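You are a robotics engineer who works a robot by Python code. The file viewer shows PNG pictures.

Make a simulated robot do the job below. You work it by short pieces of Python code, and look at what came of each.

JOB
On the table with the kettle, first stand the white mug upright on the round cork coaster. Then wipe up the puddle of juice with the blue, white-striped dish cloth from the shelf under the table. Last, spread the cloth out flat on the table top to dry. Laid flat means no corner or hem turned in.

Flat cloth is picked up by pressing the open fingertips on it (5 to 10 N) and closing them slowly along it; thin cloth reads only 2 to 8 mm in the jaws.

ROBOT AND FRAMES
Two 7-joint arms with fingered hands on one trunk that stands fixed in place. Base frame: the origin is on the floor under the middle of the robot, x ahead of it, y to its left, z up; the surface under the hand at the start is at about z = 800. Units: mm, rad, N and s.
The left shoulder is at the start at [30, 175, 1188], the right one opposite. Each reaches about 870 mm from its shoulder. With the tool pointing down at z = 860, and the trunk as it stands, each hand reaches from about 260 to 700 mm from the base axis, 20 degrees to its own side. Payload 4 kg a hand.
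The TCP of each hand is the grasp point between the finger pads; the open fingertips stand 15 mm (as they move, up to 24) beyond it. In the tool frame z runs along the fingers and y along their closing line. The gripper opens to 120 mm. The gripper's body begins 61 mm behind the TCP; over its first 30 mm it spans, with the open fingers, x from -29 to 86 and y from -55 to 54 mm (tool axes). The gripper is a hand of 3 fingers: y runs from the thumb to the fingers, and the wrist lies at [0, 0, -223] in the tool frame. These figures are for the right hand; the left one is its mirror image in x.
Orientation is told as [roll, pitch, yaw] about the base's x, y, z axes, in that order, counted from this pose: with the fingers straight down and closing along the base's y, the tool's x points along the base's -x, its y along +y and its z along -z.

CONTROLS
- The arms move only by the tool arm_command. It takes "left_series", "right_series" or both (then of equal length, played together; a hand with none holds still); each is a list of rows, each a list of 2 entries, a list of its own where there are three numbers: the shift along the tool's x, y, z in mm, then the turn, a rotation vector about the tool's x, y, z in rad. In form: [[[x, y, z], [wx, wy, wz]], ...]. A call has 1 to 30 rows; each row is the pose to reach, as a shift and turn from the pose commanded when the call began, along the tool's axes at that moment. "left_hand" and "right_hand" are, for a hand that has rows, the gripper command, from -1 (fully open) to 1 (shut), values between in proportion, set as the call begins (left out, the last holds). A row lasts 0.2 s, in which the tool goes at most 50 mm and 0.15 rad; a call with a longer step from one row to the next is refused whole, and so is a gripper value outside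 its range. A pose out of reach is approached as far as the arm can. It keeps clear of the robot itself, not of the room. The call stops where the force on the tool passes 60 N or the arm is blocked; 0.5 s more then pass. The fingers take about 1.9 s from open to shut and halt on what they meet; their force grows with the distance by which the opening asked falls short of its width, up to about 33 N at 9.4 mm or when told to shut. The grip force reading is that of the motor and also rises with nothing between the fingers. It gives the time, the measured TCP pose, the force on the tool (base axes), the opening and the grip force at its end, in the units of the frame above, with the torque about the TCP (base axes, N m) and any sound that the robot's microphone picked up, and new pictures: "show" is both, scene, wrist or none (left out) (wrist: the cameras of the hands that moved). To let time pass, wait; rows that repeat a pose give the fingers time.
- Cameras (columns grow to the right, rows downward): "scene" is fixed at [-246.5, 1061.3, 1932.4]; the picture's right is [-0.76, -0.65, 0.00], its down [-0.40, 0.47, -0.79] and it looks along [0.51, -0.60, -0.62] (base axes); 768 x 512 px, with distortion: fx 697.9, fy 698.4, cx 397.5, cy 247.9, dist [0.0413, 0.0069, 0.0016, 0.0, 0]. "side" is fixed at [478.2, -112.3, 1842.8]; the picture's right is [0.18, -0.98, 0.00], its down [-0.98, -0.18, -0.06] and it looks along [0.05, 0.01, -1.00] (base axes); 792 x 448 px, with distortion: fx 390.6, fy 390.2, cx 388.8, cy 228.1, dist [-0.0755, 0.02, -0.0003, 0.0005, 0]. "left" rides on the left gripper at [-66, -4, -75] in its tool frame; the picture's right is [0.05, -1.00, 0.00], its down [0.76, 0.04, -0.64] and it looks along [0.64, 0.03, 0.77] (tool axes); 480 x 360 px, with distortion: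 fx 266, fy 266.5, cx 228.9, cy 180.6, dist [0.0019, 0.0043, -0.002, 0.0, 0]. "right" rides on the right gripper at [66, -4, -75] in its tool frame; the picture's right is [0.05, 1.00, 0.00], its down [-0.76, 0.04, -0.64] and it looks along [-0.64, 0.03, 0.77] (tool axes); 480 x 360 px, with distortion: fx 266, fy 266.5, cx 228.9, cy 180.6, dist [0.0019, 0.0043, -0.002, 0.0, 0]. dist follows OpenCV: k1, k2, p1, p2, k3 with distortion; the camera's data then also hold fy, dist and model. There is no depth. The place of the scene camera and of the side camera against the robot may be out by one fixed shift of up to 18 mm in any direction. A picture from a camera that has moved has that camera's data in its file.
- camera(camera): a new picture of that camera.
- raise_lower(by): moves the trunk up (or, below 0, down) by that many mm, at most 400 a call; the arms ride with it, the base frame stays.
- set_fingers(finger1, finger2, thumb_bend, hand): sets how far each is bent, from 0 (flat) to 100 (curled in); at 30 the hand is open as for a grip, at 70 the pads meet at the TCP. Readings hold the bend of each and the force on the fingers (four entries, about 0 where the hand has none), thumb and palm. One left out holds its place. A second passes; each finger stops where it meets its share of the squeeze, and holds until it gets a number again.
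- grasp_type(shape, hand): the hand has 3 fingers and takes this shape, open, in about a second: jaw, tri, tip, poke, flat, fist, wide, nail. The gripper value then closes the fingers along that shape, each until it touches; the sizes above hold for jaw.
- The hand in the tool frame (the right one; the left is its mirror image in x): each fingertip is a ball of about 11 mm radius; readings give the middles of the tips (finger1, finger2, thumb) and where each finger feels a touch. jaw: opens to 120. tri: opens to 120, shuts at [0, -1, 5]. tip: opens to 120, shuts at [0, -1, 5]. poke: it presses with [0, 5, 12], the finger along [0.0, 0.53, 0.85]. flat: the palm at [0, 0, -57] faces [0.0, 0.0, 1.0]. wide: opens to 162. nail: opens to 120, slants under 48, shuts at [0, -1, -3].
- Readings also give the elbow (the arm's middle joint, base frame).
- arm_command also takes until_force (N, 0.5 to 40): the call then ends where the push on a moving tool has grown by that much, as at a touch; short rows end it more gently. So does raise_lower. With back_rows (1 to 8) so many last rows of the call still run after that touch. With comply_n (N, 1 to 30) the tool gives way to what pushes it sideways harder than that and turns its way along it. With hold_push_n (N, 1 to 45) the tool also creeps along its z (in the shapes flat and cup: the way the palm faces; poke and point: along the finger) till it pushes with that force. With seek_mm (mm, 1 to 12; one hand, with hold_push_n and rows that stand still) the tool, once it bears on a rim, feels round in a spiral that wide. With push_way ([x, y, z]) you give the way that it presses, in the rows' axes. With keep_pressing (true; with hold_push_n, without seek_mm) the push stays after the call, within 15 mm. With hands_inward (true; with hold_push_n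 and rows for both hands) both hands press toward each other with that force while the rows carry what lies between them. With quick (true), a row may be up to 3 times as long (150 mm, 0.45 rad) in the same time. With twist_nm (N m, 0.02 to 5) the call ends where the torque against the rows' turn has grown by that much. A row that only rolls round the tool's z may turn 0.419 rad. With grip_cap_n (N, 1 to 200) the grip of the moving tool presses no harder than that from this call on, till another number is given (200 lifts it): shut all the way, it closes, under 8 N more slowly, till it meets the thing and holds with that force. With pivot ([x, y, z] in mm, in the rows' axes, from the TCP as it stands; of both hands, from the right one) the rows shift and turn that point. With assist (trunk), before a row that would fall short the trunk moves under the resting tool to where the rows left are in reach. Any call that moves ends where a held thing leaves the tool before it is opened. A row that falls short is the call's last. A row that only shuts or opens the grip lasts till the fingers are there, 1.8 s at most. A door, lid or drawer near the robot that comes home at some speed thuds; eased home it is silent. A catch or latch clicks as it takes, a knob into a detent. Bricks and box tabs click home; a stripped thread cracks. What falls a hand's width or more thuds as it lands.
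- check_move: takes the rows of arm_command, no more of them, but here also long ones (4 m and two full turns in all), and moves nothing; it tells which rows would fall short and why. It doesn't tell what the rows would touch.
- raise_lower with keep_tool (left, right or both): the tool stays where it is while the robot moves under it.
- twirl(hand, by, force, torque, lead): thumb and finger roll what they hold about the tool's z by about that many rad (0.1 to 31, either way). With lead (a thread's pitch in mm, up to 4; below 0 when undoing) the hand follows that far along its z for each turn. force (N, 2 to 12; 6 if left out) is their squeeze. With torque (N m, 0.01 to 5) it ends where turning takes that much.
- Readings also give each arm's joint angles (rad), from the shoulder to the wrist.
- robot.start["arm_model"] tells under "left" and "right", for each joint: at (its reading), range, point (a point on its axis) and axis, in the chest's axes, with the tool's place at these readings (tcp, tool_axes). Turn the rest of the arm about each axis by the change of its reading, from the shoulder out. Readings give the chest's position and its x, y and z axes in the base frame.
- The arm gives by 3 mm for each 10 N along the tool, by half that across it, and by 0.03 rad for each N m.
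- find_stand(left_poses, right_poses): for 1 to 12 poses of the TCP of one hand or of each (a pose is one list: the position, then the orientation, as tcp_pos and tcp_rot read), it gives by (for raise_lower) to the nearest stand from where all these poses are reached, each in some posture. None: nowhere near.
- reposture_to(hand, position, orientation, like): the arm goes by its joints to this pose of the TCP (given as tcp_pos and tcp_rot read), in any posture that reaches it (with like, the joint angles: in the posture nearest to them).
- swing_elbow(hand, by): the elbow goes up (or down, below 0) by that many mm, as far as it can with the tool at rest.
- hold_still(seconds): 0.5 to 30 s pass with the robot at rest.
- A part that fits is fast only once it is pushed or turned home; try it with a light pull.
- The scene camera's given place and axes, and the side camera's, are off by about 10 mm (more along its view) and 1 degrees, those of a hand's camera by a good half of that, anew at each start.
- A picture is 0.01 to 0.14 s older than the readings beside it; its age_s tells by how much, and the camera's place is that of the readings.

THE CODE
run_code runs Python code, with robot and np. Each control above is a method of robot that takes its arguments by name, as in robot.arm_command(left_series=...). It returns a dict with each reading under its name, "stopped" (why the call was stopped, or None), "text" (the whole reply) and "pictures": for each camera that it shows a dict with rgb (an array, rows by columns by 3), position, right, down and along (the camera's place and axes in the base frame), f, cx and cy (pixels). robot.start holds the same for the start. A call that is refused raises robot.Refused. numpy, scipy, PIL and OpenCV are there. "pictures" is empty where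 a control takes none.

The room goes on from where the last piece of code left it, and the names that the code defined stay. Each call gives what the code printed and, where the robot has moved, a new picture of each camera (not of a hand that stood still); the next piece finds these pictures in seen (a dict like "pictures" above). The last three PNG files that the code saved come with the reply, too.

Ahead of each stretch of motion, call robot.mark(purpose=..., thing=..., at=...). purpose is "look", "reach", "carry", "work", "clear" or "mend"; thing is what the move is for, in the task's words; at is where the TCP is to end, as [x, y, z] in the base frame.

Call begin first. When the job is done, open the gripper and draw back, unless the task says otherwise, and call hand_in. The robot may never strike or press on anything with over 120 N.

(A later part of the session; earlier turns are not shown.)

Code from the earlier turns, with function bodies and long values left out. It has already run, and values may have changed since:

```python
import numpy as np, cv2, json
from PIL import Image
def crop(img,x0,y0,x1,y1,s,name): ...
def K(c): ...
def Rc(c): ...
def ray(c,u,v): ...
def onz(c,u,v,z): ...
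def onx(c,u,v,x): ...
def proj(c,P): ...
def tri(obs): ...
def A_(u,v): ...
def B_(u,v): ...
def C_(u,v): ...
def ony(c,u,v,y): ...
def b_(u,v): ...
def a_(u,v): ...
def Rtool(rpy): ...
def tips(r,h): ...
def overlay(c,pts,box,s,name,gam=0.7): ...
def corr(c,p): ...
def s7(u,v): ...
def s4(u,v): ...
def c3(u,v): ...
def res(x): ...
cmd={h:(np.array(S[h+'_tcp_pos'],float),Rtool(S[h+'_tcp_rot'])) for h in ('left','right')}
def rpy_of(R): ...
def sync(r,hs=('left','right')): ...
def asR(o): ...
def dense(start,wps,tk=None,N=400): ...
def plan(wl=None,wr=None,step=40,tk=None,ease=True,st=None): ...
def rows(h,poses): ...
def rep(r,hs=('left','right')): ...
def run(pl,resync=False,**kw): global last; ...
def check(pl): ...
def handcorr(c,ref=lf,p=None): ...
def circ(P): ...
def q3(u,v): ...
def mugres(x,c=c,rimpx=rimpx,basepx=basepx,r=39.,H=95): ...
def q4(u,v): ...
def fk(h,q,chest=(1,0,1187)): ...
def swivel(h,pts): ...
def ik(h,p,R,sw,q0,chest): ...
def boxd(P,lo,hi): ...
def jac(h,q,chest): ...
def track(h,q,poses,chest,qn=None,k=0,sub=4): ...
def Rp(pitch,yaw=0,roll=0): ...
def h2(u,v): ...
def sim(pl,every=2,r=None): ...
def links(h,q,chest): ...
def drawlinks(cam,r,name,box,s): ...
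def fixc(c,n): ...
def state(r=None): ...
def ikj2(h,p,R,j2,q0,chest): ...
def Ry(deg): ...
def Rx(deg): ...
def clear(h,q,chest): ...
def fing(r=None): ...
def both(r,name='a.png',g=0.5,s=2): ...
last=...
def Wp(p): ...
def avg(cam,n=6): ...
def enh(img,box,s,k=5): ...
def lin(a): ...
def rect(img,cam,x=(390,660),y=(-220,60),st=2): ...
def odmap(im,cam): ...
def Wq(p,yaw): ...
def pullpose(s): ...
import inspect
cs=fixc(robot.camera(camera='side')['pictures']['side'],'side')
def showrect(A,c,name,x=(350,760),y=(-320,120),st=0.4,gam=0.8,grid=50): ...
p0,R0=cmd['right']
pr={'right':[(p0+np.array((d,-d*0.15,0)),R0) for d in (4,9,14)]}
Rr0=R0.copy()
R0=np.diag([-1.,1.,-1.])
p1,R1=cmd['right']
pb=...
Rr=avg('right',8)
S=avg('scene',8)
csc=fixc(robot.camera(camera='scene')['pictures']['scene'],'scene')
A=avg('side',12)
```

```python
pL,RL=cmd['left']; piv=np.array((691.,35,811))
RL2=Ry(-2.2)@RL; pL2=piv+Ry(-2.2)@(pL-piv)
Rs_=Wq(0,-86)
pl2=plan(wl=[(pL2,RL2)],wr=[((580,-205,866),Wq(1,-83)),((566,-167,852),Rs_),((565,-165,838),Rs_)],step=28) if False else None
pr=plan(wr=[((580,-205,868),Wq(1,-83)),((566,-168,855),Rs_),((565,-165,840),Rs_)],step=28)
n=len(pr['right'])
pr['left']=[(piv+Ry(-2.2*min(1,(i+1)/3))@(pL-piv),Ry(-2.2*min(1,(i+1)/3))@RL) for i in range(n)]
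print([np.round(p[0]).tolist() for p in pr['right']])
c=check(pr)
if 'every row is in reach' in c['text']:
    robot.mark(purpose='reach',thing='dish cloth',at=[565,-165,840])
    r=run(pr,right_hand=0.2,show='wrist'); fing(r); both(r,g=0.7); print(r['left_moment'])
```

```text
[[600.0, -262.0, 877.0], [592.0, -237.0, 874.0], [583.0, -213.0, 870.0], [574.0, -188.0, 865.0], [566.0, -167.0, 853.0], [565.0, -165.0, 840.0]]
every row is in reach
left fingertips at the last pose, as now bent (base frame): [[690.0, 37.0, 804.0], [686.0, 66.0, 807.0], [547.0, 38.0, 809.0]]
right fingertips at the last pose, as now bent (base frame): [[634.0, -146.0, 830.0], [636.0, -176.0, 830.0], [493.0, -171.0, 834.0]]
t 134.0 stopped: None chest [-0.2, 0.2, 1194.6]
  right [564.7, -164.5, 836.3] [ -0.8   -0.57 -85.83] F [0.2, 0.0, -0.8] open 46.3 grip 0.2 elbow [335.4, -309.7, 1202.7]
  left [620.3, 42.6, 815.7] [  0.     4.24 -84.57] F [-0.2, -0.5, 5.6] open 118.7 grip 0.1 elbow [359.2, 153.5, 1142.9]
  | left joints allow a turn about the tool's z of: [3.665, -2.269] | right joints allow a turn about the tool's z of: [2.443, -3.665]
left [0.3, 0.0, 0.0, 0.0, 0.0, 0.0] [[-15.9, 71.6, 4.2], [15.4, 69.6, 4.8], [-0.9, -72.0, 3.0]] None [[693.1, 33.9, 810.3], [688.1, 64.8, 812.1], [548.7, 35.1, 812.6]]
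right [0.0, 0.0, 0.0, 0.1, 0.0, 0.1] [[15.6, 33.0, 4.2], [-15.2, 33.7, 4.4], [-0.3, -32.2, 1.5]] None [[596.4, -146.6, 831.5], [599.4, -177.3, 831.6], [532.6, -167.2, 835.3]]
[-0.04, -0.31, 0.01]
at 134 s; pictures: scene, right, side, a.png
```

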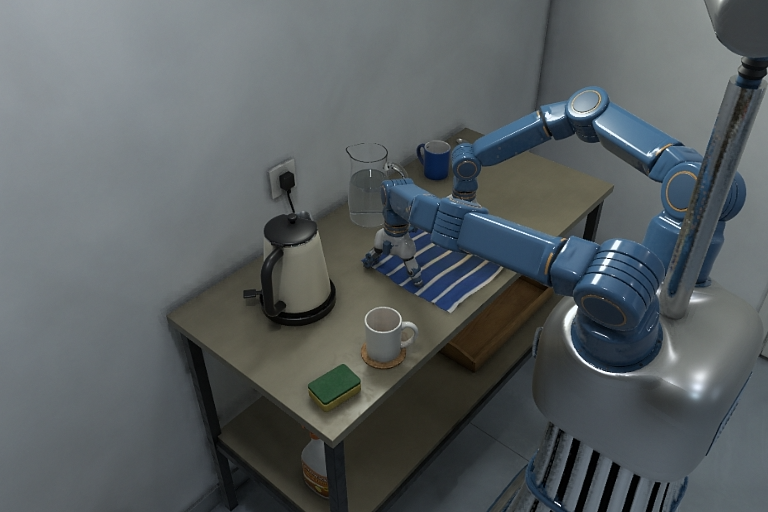

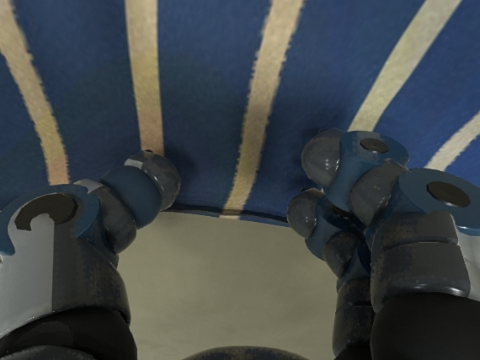

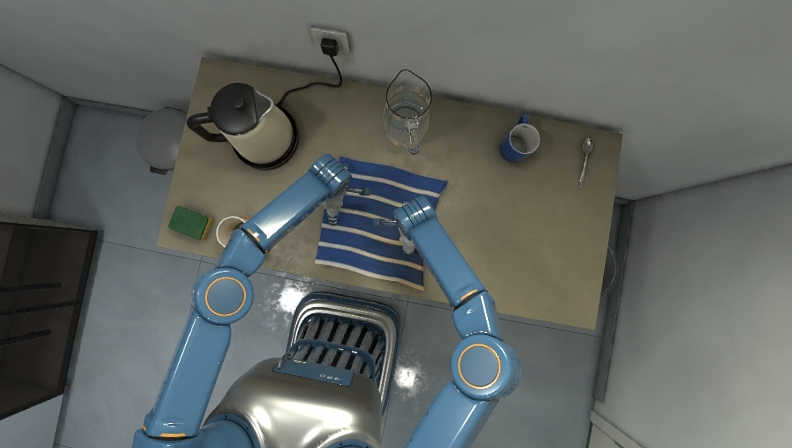

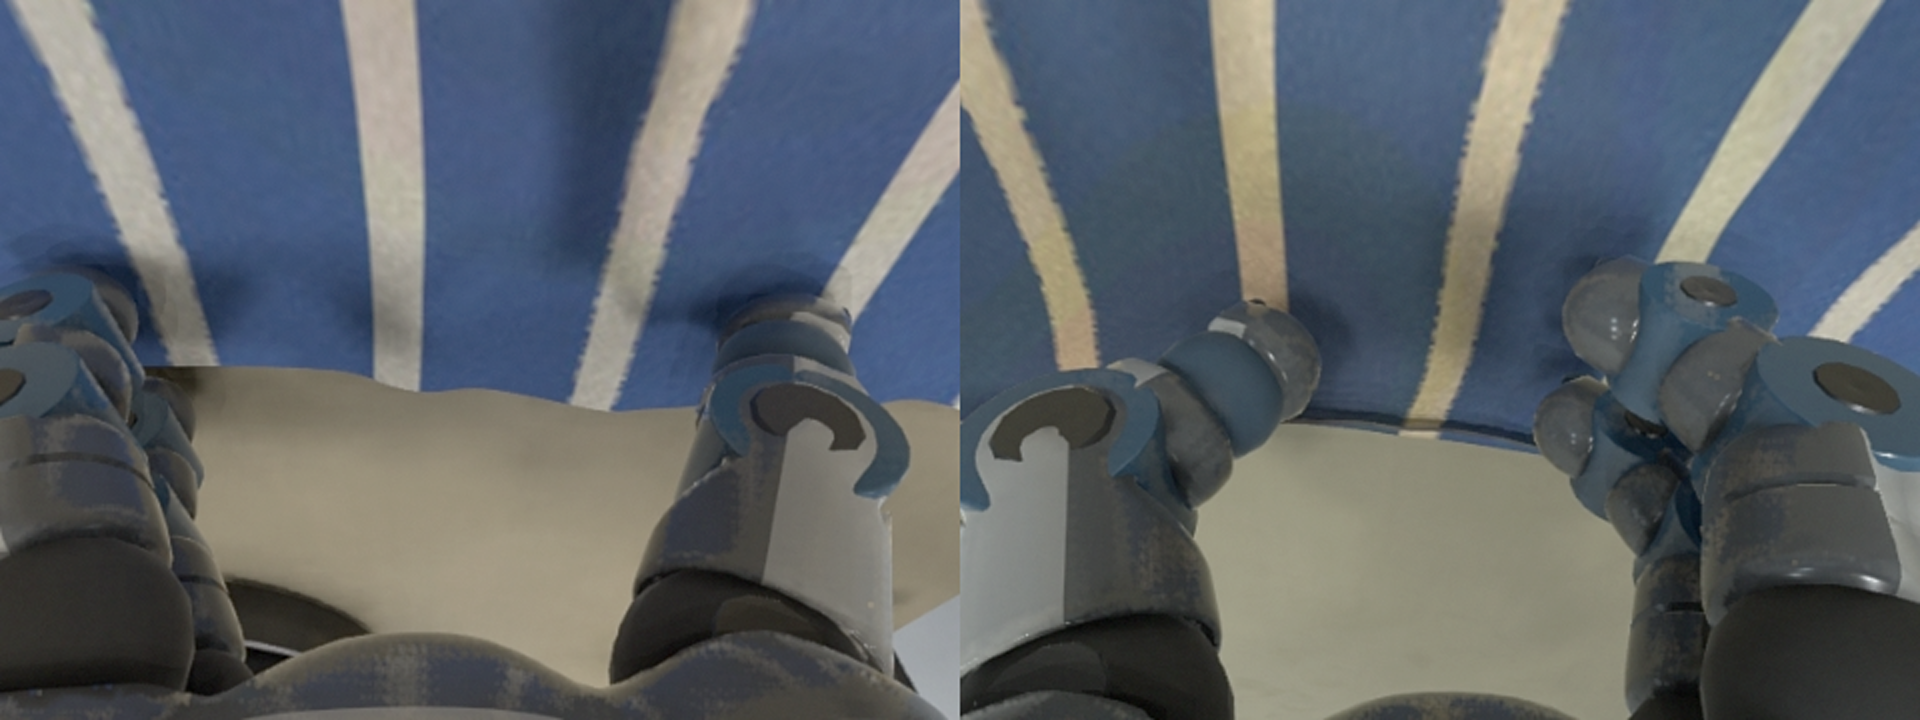

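```python
p,R_=cmd['right']; R2=Ry(-1.8)@R_
dz=-18.8
seq=[(0,0,-8),(0,-1,-15),(0,-4,dz),(0,-12,dz),(0,-20,dz),(0,-28,dz),(0,-36,dz),(0,-44,dz),(0,-52,dz),(0,-60,dz),(0,-66,dz)]
pr={'right':[(p+np.array(d),R2) for d in seq]}
pL,RL=cmd['left']
pr['left']=[(piv+Ry(-1.0)@(pL-piv),Ry(-1.0)@RL)]*len(seq)
robot.mark(purpose='work',thing='dish cloth',at=[565,-231,817])
r=run(pr,show='wrist'); fing(r); both(r,g=0.7); print(r['left_moment'],r['right_moment'])
A=avg('side',6); showrect(A,cs,'b.png')
```

```text
t 136.7 stopped: None chest [-0.5, 0.6, 1196.3]
  right [561.4, -231.7, 819.5] [  0.69  -0.4  -86.  ] F [-0.5, 1.3, 2.2] open 46.7 grip 0.1 elbow [318.2, -345.4, 1196.0]
  left [616.4, 44.9, 816.4] [ -0.06   4.35 -84.45] F [-1.2, -0.7, 10.1] open 117.1 grip 0.1 elbow [362.7, 154.6, 1144.6]
  | left joints allow a turn about the tool's z of: [3.665, -2.269] | right joints allow a turn about the tool's z of: [3.665, -3.491]
left [0.0, 0.1, 0.0, 0.1, 0.1, 0.0] [[-15.0, 69.7, 4.9], [15.4, 69.6, 4.8], [0.0, -67.1, 4.7]] None [[687.2, 37.1, 810.3], [684.1, 67.3, 812.7], [549.6, 38.8, 811.8]]
right [0.0, 0.0, 0.0, 0.0, 0.0, 0.1] [[15.0, 35.1, 5.4], [-16.1, 33.9, 4.0], [0.0, -36.0, 4.0]] None [[595.4, -214.3, 814.4], [596.4, -245.4, 816.0], [525.5, -234.2, 815.1]]
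[-0.02, 0.37, 0.05] [0.01, 0.08, -0.07]
at 139 s; pictures: scene, right, side, a.png, b.png
```

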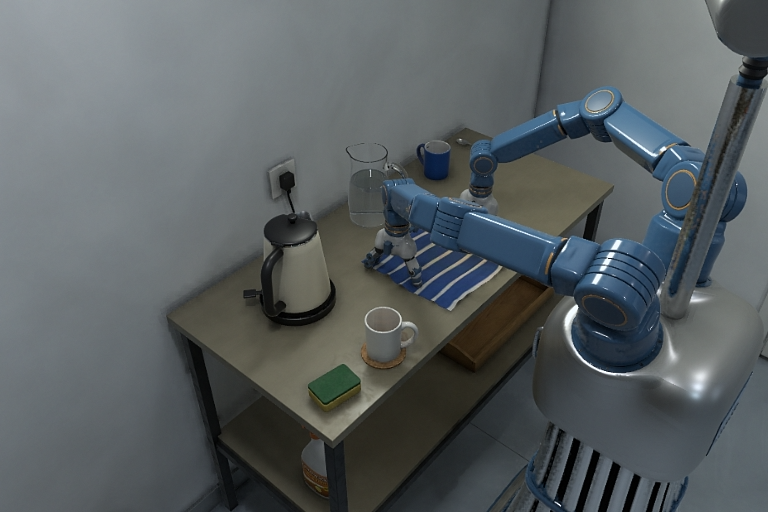

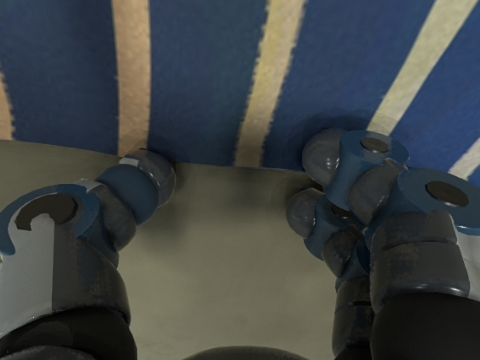

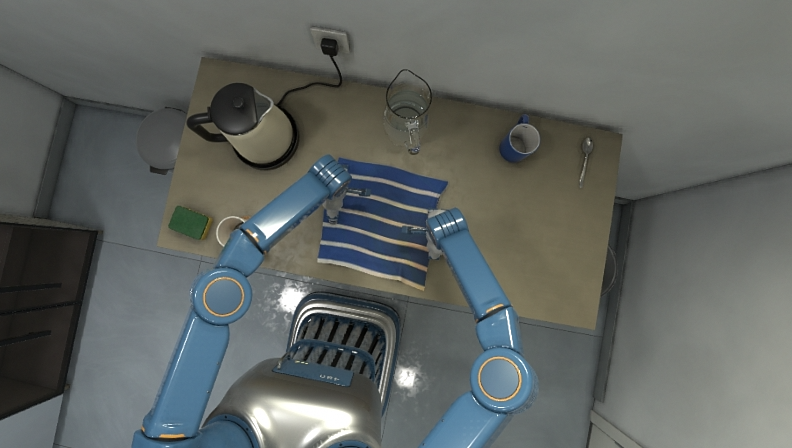

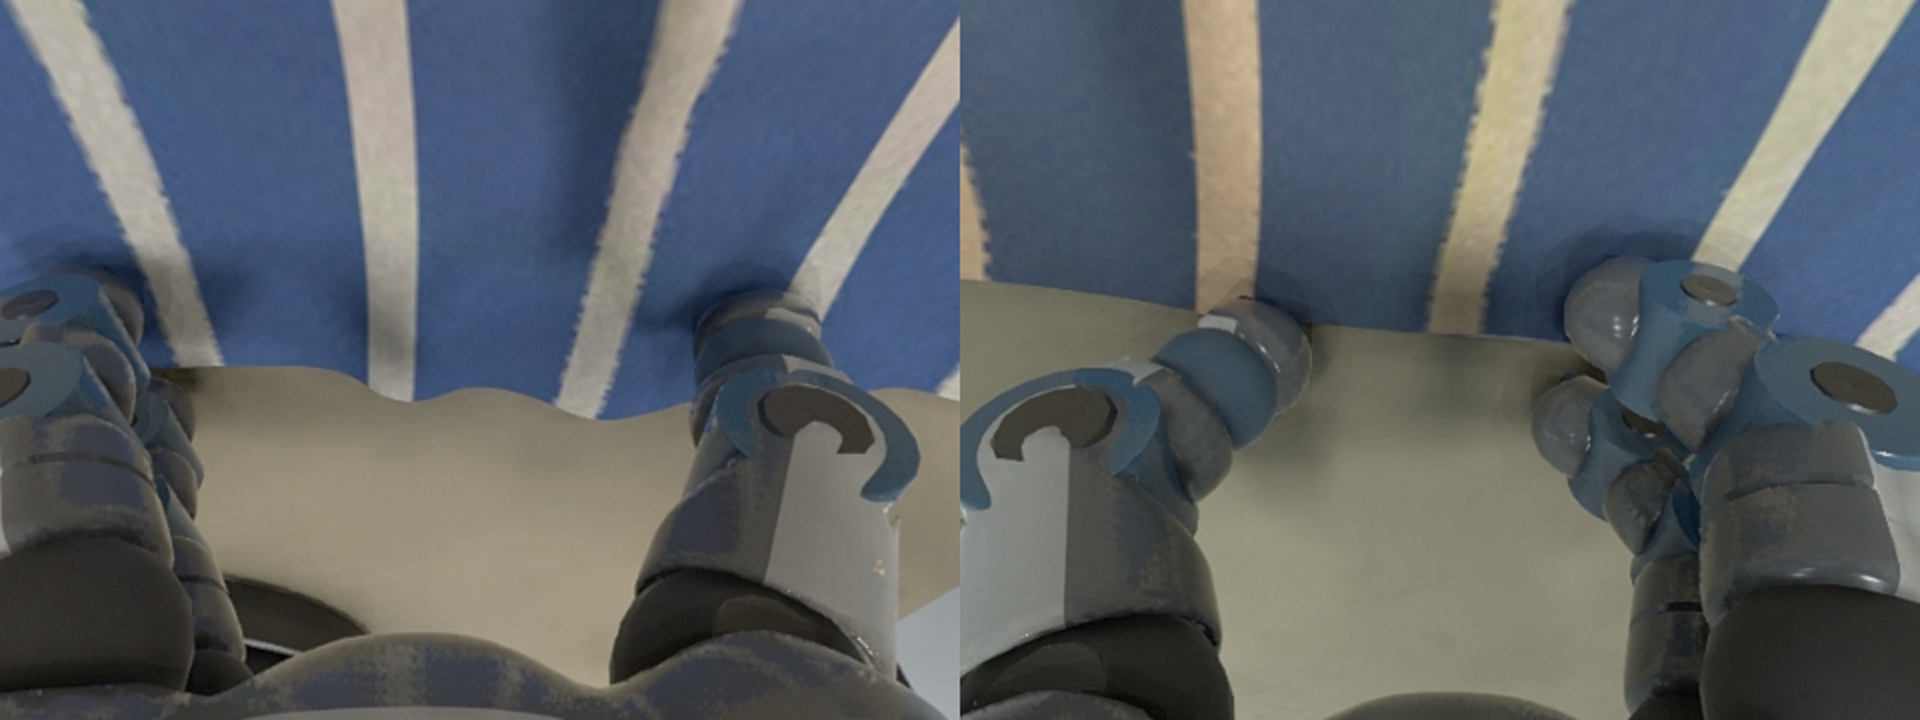

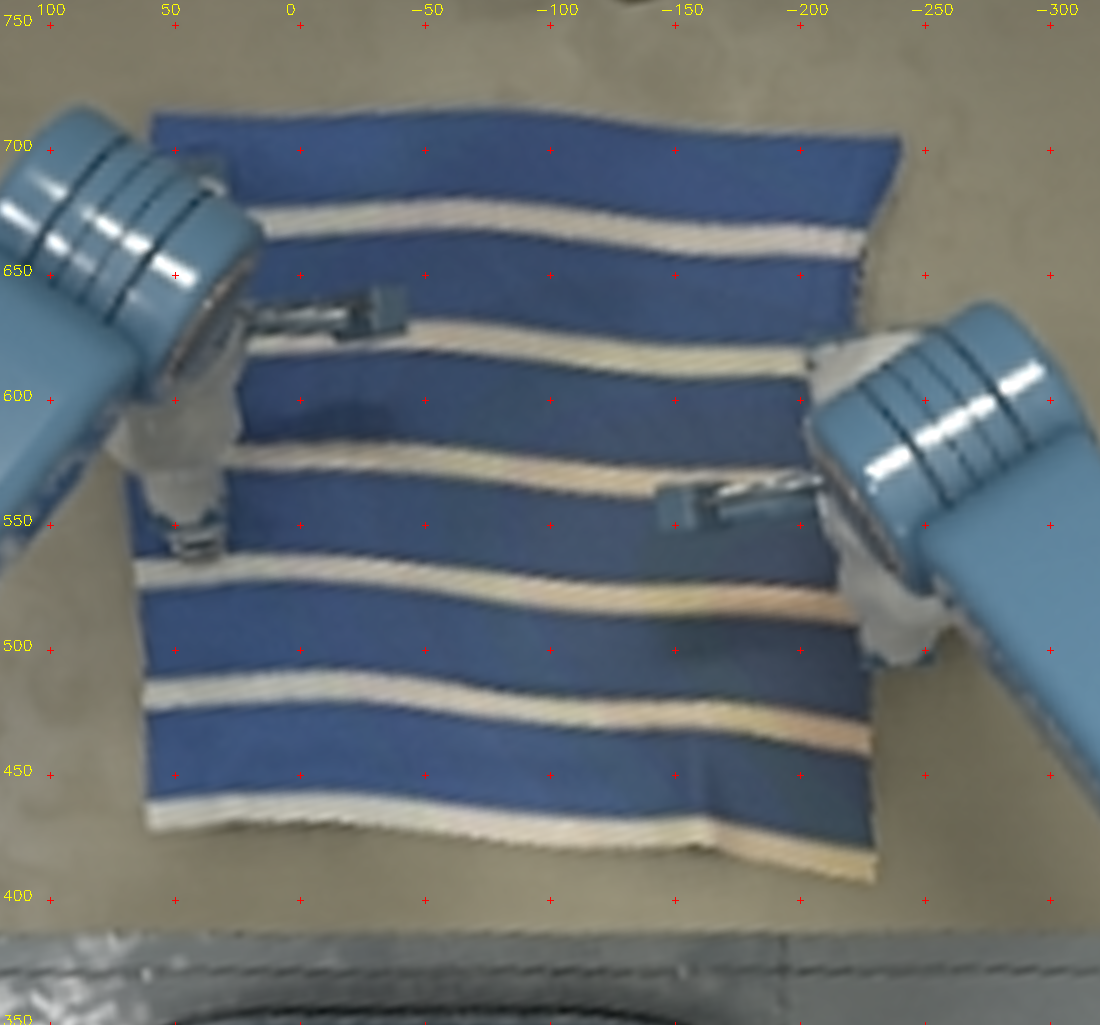

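```python
A=avg('side',12)
Image.fromarray(cv2.resize((255*(A/255)**0.7).astype(np.uint8)[170:300,385:470],None,fx=10,fy=10,interpolation=cv2.INTER_CUBIC)).save('c.png')
Rr=avg('right',6)
Image.fromarray(cv2.resize((255*(Rr/255)**0.55).astype(np.uint8)[60:280,240:480],None,fx=5,fy=5,interpolation=cv2.INTER_CUBIC)).save('a.png')
S=avg('scene',8)
Image.fromarray(cv2.resize((255*(S/255)**0.7).astype(np.uint8)[180:320,360:560],None,fx=8,fy=8,interpolation=cv2.INTER_CUBIC)).save('b.png')
```

```text
at 146 s; pictures: c.png, a.png, b.png
```

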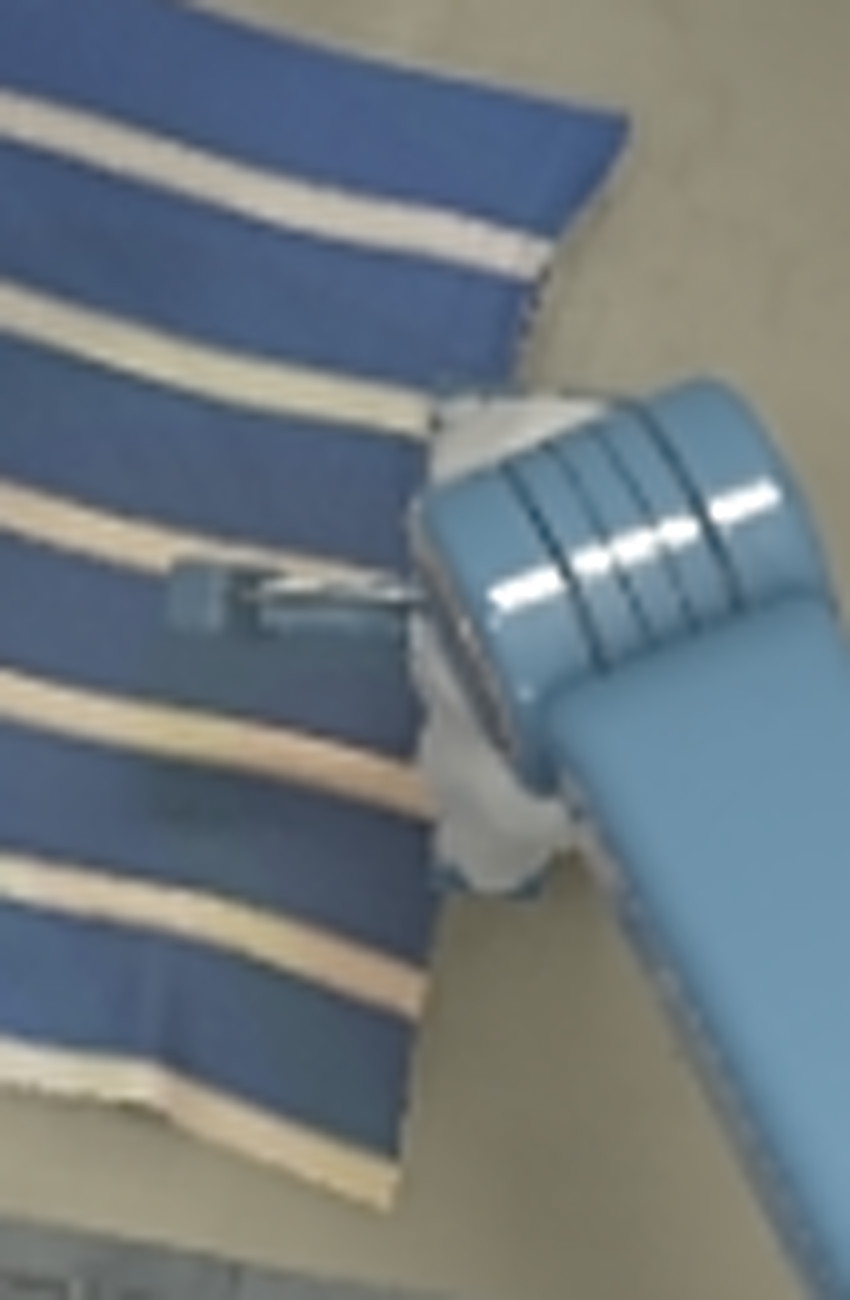

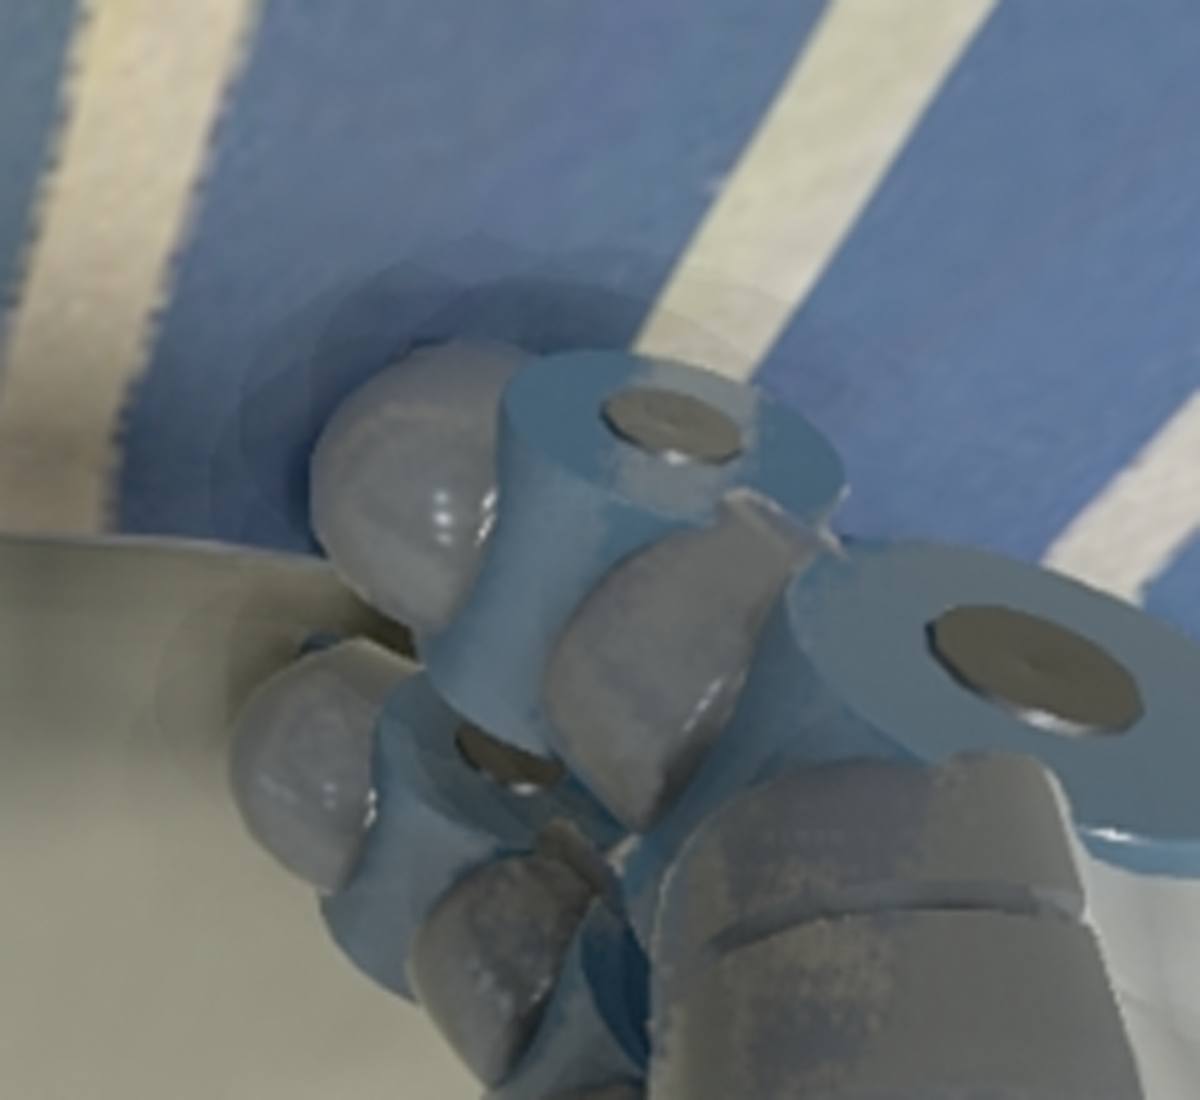

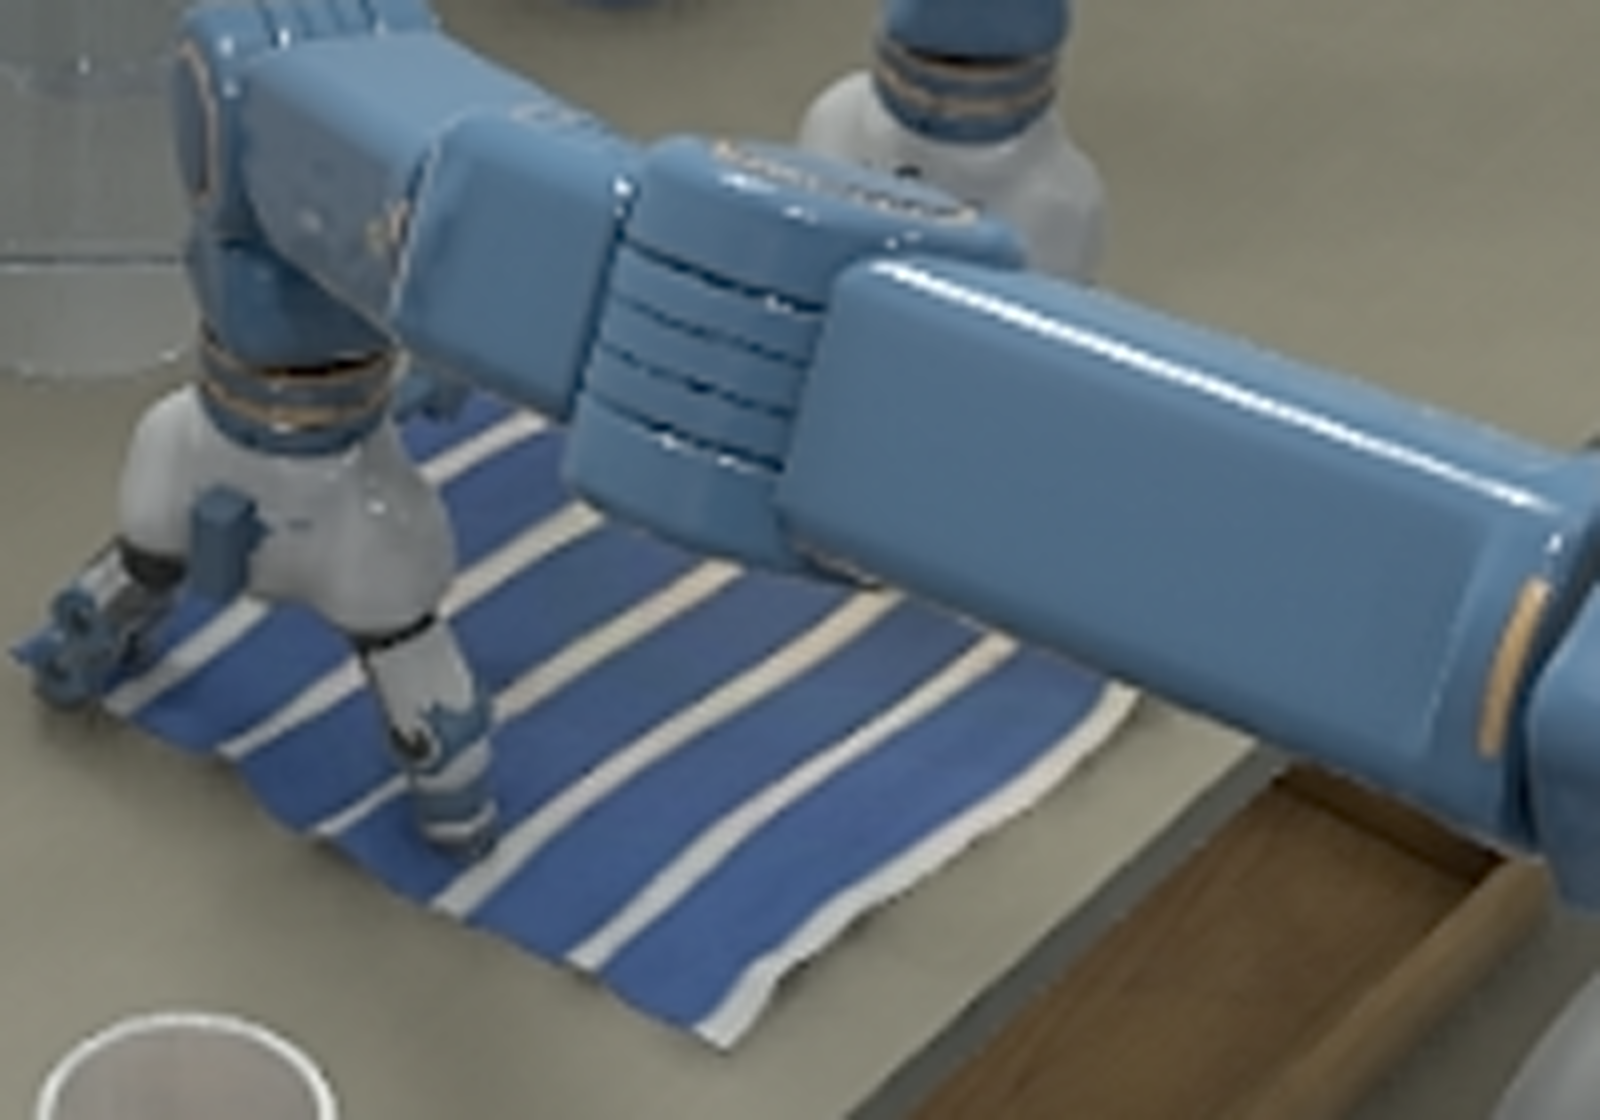

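```python
p,R_=cmd['right']; R2=Ry(1.5)@R_
seq=[(0,1,2.5),(10,4,2.5),(24,4,2),(38,4,1.5),(48,0,1),(53,-9,1),(55,-19,1),(56,-30,1),(56,-42,2),(52,-56,12),(42,-68,32),(30,-74,52)]
pr={'right':[(p+np.array(d),R2) for d in seq]}
c=check(pr)
if 'every row is in reach' in c['text']:
    robot.mark(purpose='work',thing='dish cloth',at=[591,-305,871])
    r=run(pr,show='wrist'); fing(r)
    A=avg('side',6); showrect(A,cs,'b.png')
```

```text
every row is in reach
right fingertips at the last pose, as now bent (base frame): [[628.0, -288.0, 864.0], [629.0, -318.0, 865.0], [558.0, -308.0, 866.0]]
t 151.6 stopped: None chest [0.6, 0.2, 1198.1]
  right [593.2, -307.4, 869.1] [ -0.63  -0.23 -85.94] F [0.0, 0.6, 0.3] open 47.3 grip 0.1 elbow [314.4, -356.9, 1208.3]
  | right joints allow a turn about the tool's z of: [3.665, -3.142]
left [0.1, 0.0, 0.0, 0.0, 0.1, 0.0] [[-14.9, 70.4, 4.0], [15.4, 69.6, 4.8], [-0.1, -66.6, 4.5]] None [[687.5, 37.0, 810.9], [683.8, 67.0, 812.5], [549.8, 38.5, 812.4]]
right [0.1, 0.0, 0.0, 0.0, 0.0, 0.0] [[15.0, 35.1, 5.4], [-16.1, 33.9, 4.0], [0.0, -36.0, 4.0]] None [[627.1, -290.0, 863.3], [628.1, -321.1, 864.8], [557.2, -310.0, 865.5]]
at 152 s; pictures: scene, right, side, b.png
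```

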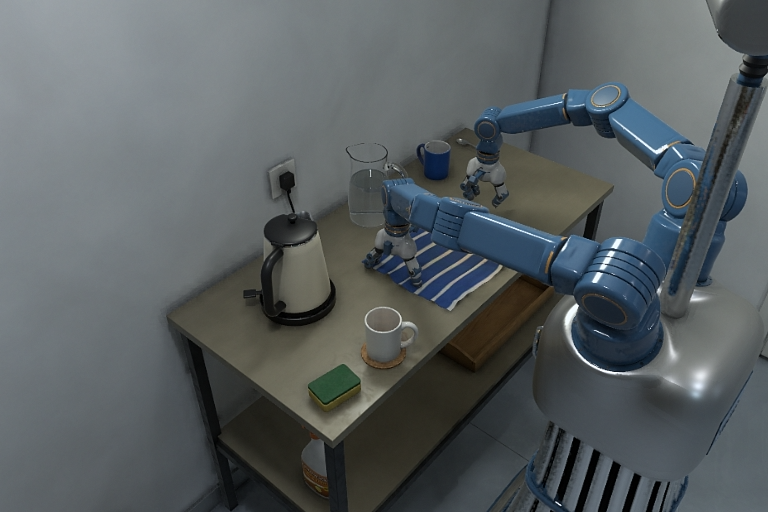

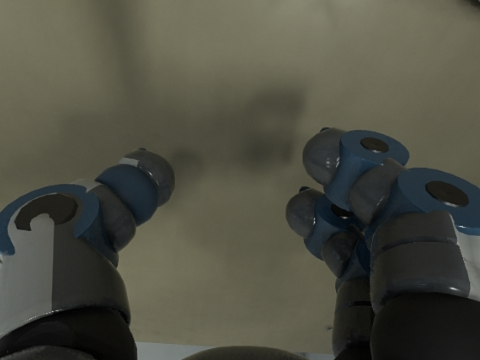

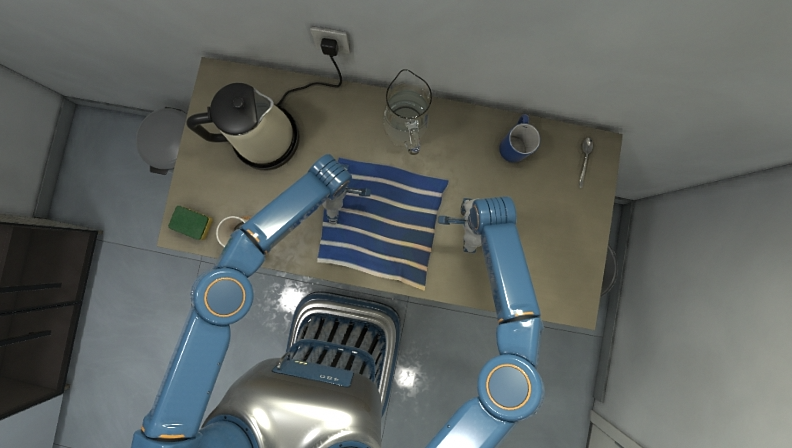

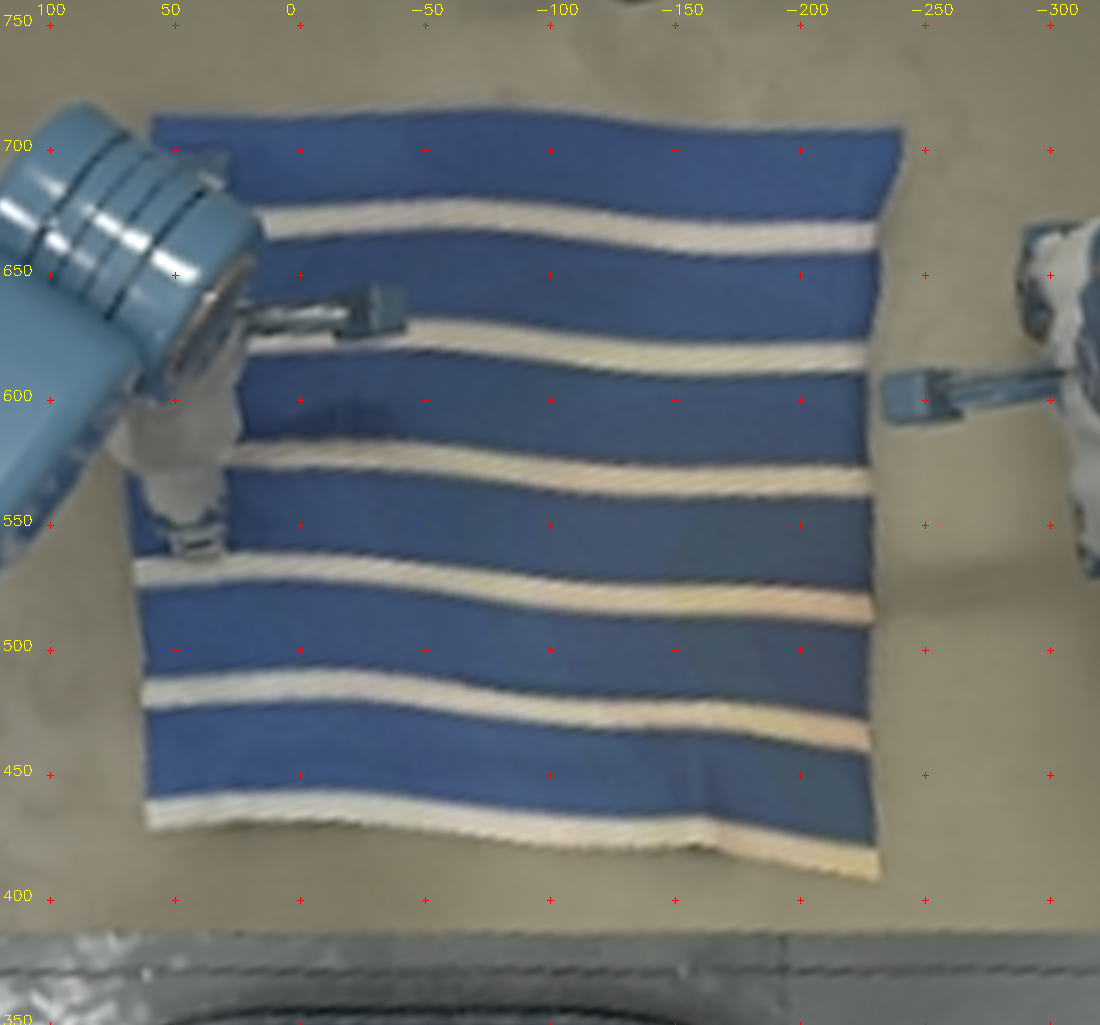

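```python
p,R_=cmd['left']
seq=[(2,0,3),(3,0,8),(3,1,18),(-2,12,42),(-12,34,68),(-20,48,80)]
pr={'left':[(p+np.array(d),R_) for d in seq]}
c=check(pr)
if 'every row is in reach' in c['text']:
    robot.mark(purpose='clear',thing='dish cloth',at=(p+np.array(seq[-1])).round().tolist())
    r=run(pr,show='wrist')
    A=avg('side',8); showrect(A,cs,'a.png')
    S=avg('scene',8)
    Image.fromarray(cv2.resize((255*(S/255)**0.7).astype(np.uint8)[180:320,360:560],None,fx=8,fy=8,interpolation=cv2.INTER_CUBIC)).save('b.png')
```

```text
every row is in reach
left fingertips at the last pose, as now bent (base frame): [[671.0, 84.0, 886.0], [667.0, 114.0, 887.0], [533.0, 87.0, 885.0]]
t 153.3 stopped: None chest [0.1, -1.4, 1196.0]
  left [598.4, 92.2, 890.5] [  0.29   4.47 -84.63] F [-1.0, 0.4, 1.0] open 119.6 grip 0.1 elbow [359.6, 235.1, 1220.1]
  | left joints allow a turn about the tool's z of: [3.84, -2.269]
at 153 s; pictures: scene, left, side, a.png, b.png
```

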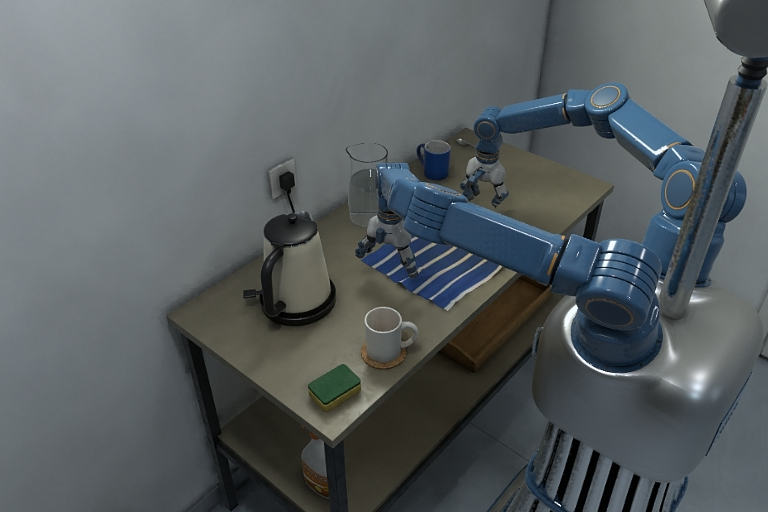

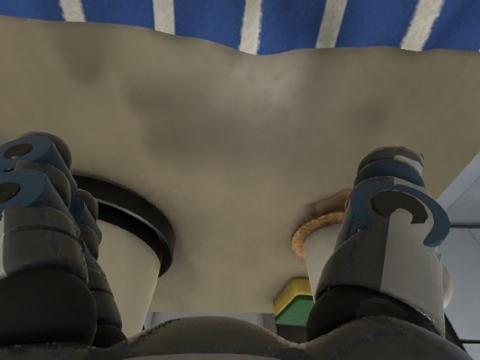

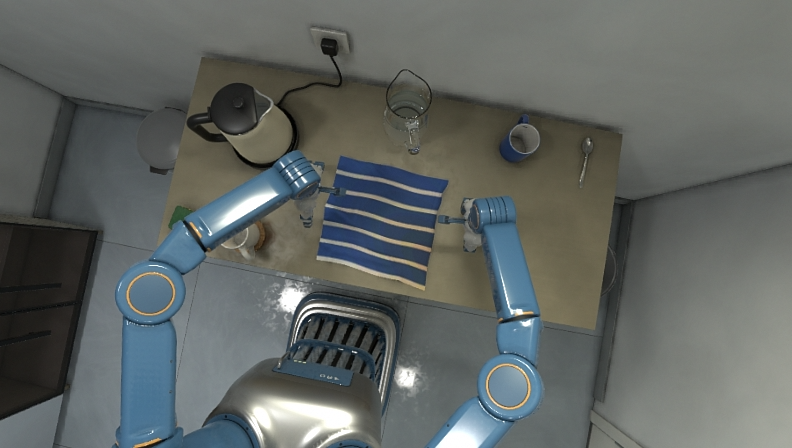

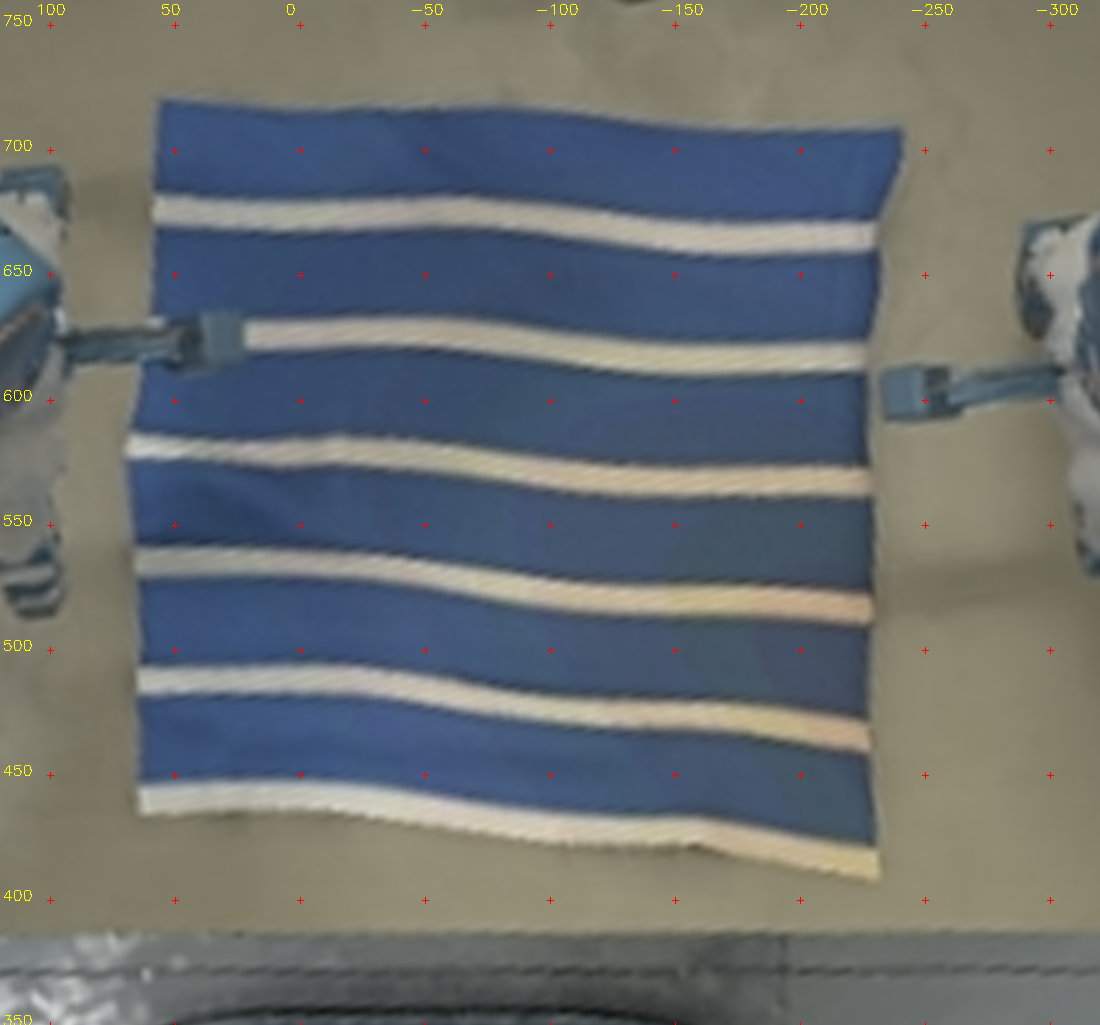

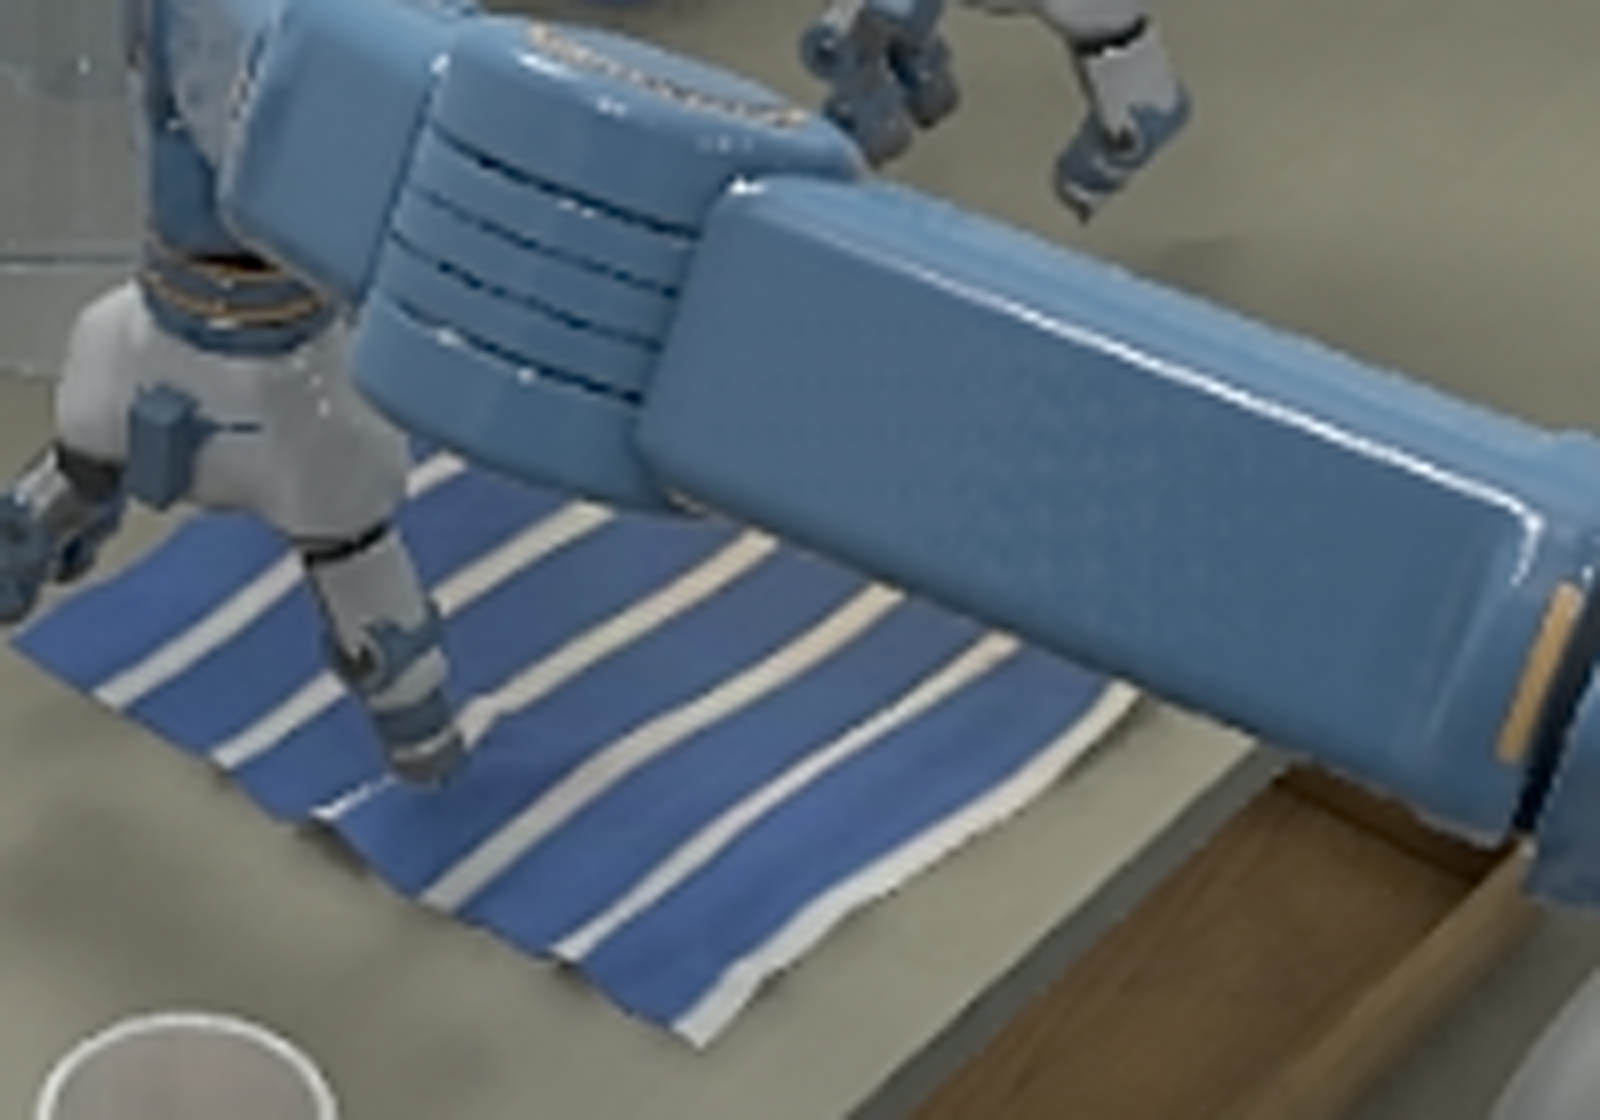

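```python
sc=np.array([(10,640),(105,703),(218,768),(322,818),(430,905),(562,957),(700,1047)],float)
scp=(sc+0.5)/8-0.5+np.array((360,180))
sd=np.array([(160,98),(154,208),(151,332),(126,445),(135,562),(138,682),(141,813)],float)
sdw=np.c_[760-sd[:,1]*0.4,120-sd[:,0]*0.4,np.full(len(sd),801.)]
sdp=proj(cs,sdw)
for a,b in zip(scp,sdp):
    try: print(tri([(csc,a),(cs,b)]))
    except Exception as e: print(e); break
im,X,Y=rect(A,cs,x=(390,750),y=(-260,90),st=1)
m=((im[...,2]>im[...,0]+10)|(im.sum(2)>400)).astype(np.uint8)
m=cv2.morphologyEx(m,cv2.MORPH_CLOSE,np.ones((9,9)))
m[:,:18]=0; m[:,335:]=0
print(m.sum()/90000)
Image.fromarray(m*255).save('a.png')
```

```text
not enough values to unpack (expected 3, got 2)
0.9389888888888889
at 153 s; pictures: a.png
```

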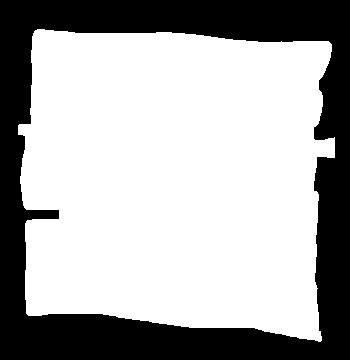

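```python
for a,b in zip(scp,sdp):
    p,e=tri([(csc,*a),(cs,*b)]); print(p.round(1),e)
Image.fromarray(cv2.resize((255*(S/255)**0.7).astype(np.uint8)[250:320,380:510],None,fx=12,fy=12,interpolation=cv2.INTER_CUBIC)).save('b.png')
```

```text
[719.3  54.9 806.2] [0.4, 0.4]
[675.8  57.6 804.9] [0.3, 0.3]
[626.7  58.8 805.6] [0.1, 0.1]
[579.6  66.1 816.5] [1.1, 1.1]
[535.3  65.4 805.5] [0.3, 0.3]
[487.1  62.9 811.2] [0.2, 0.2]
[435.1  62.7 805.9] [0.0, 0.0]
at 153 s; pictures: b.png
```

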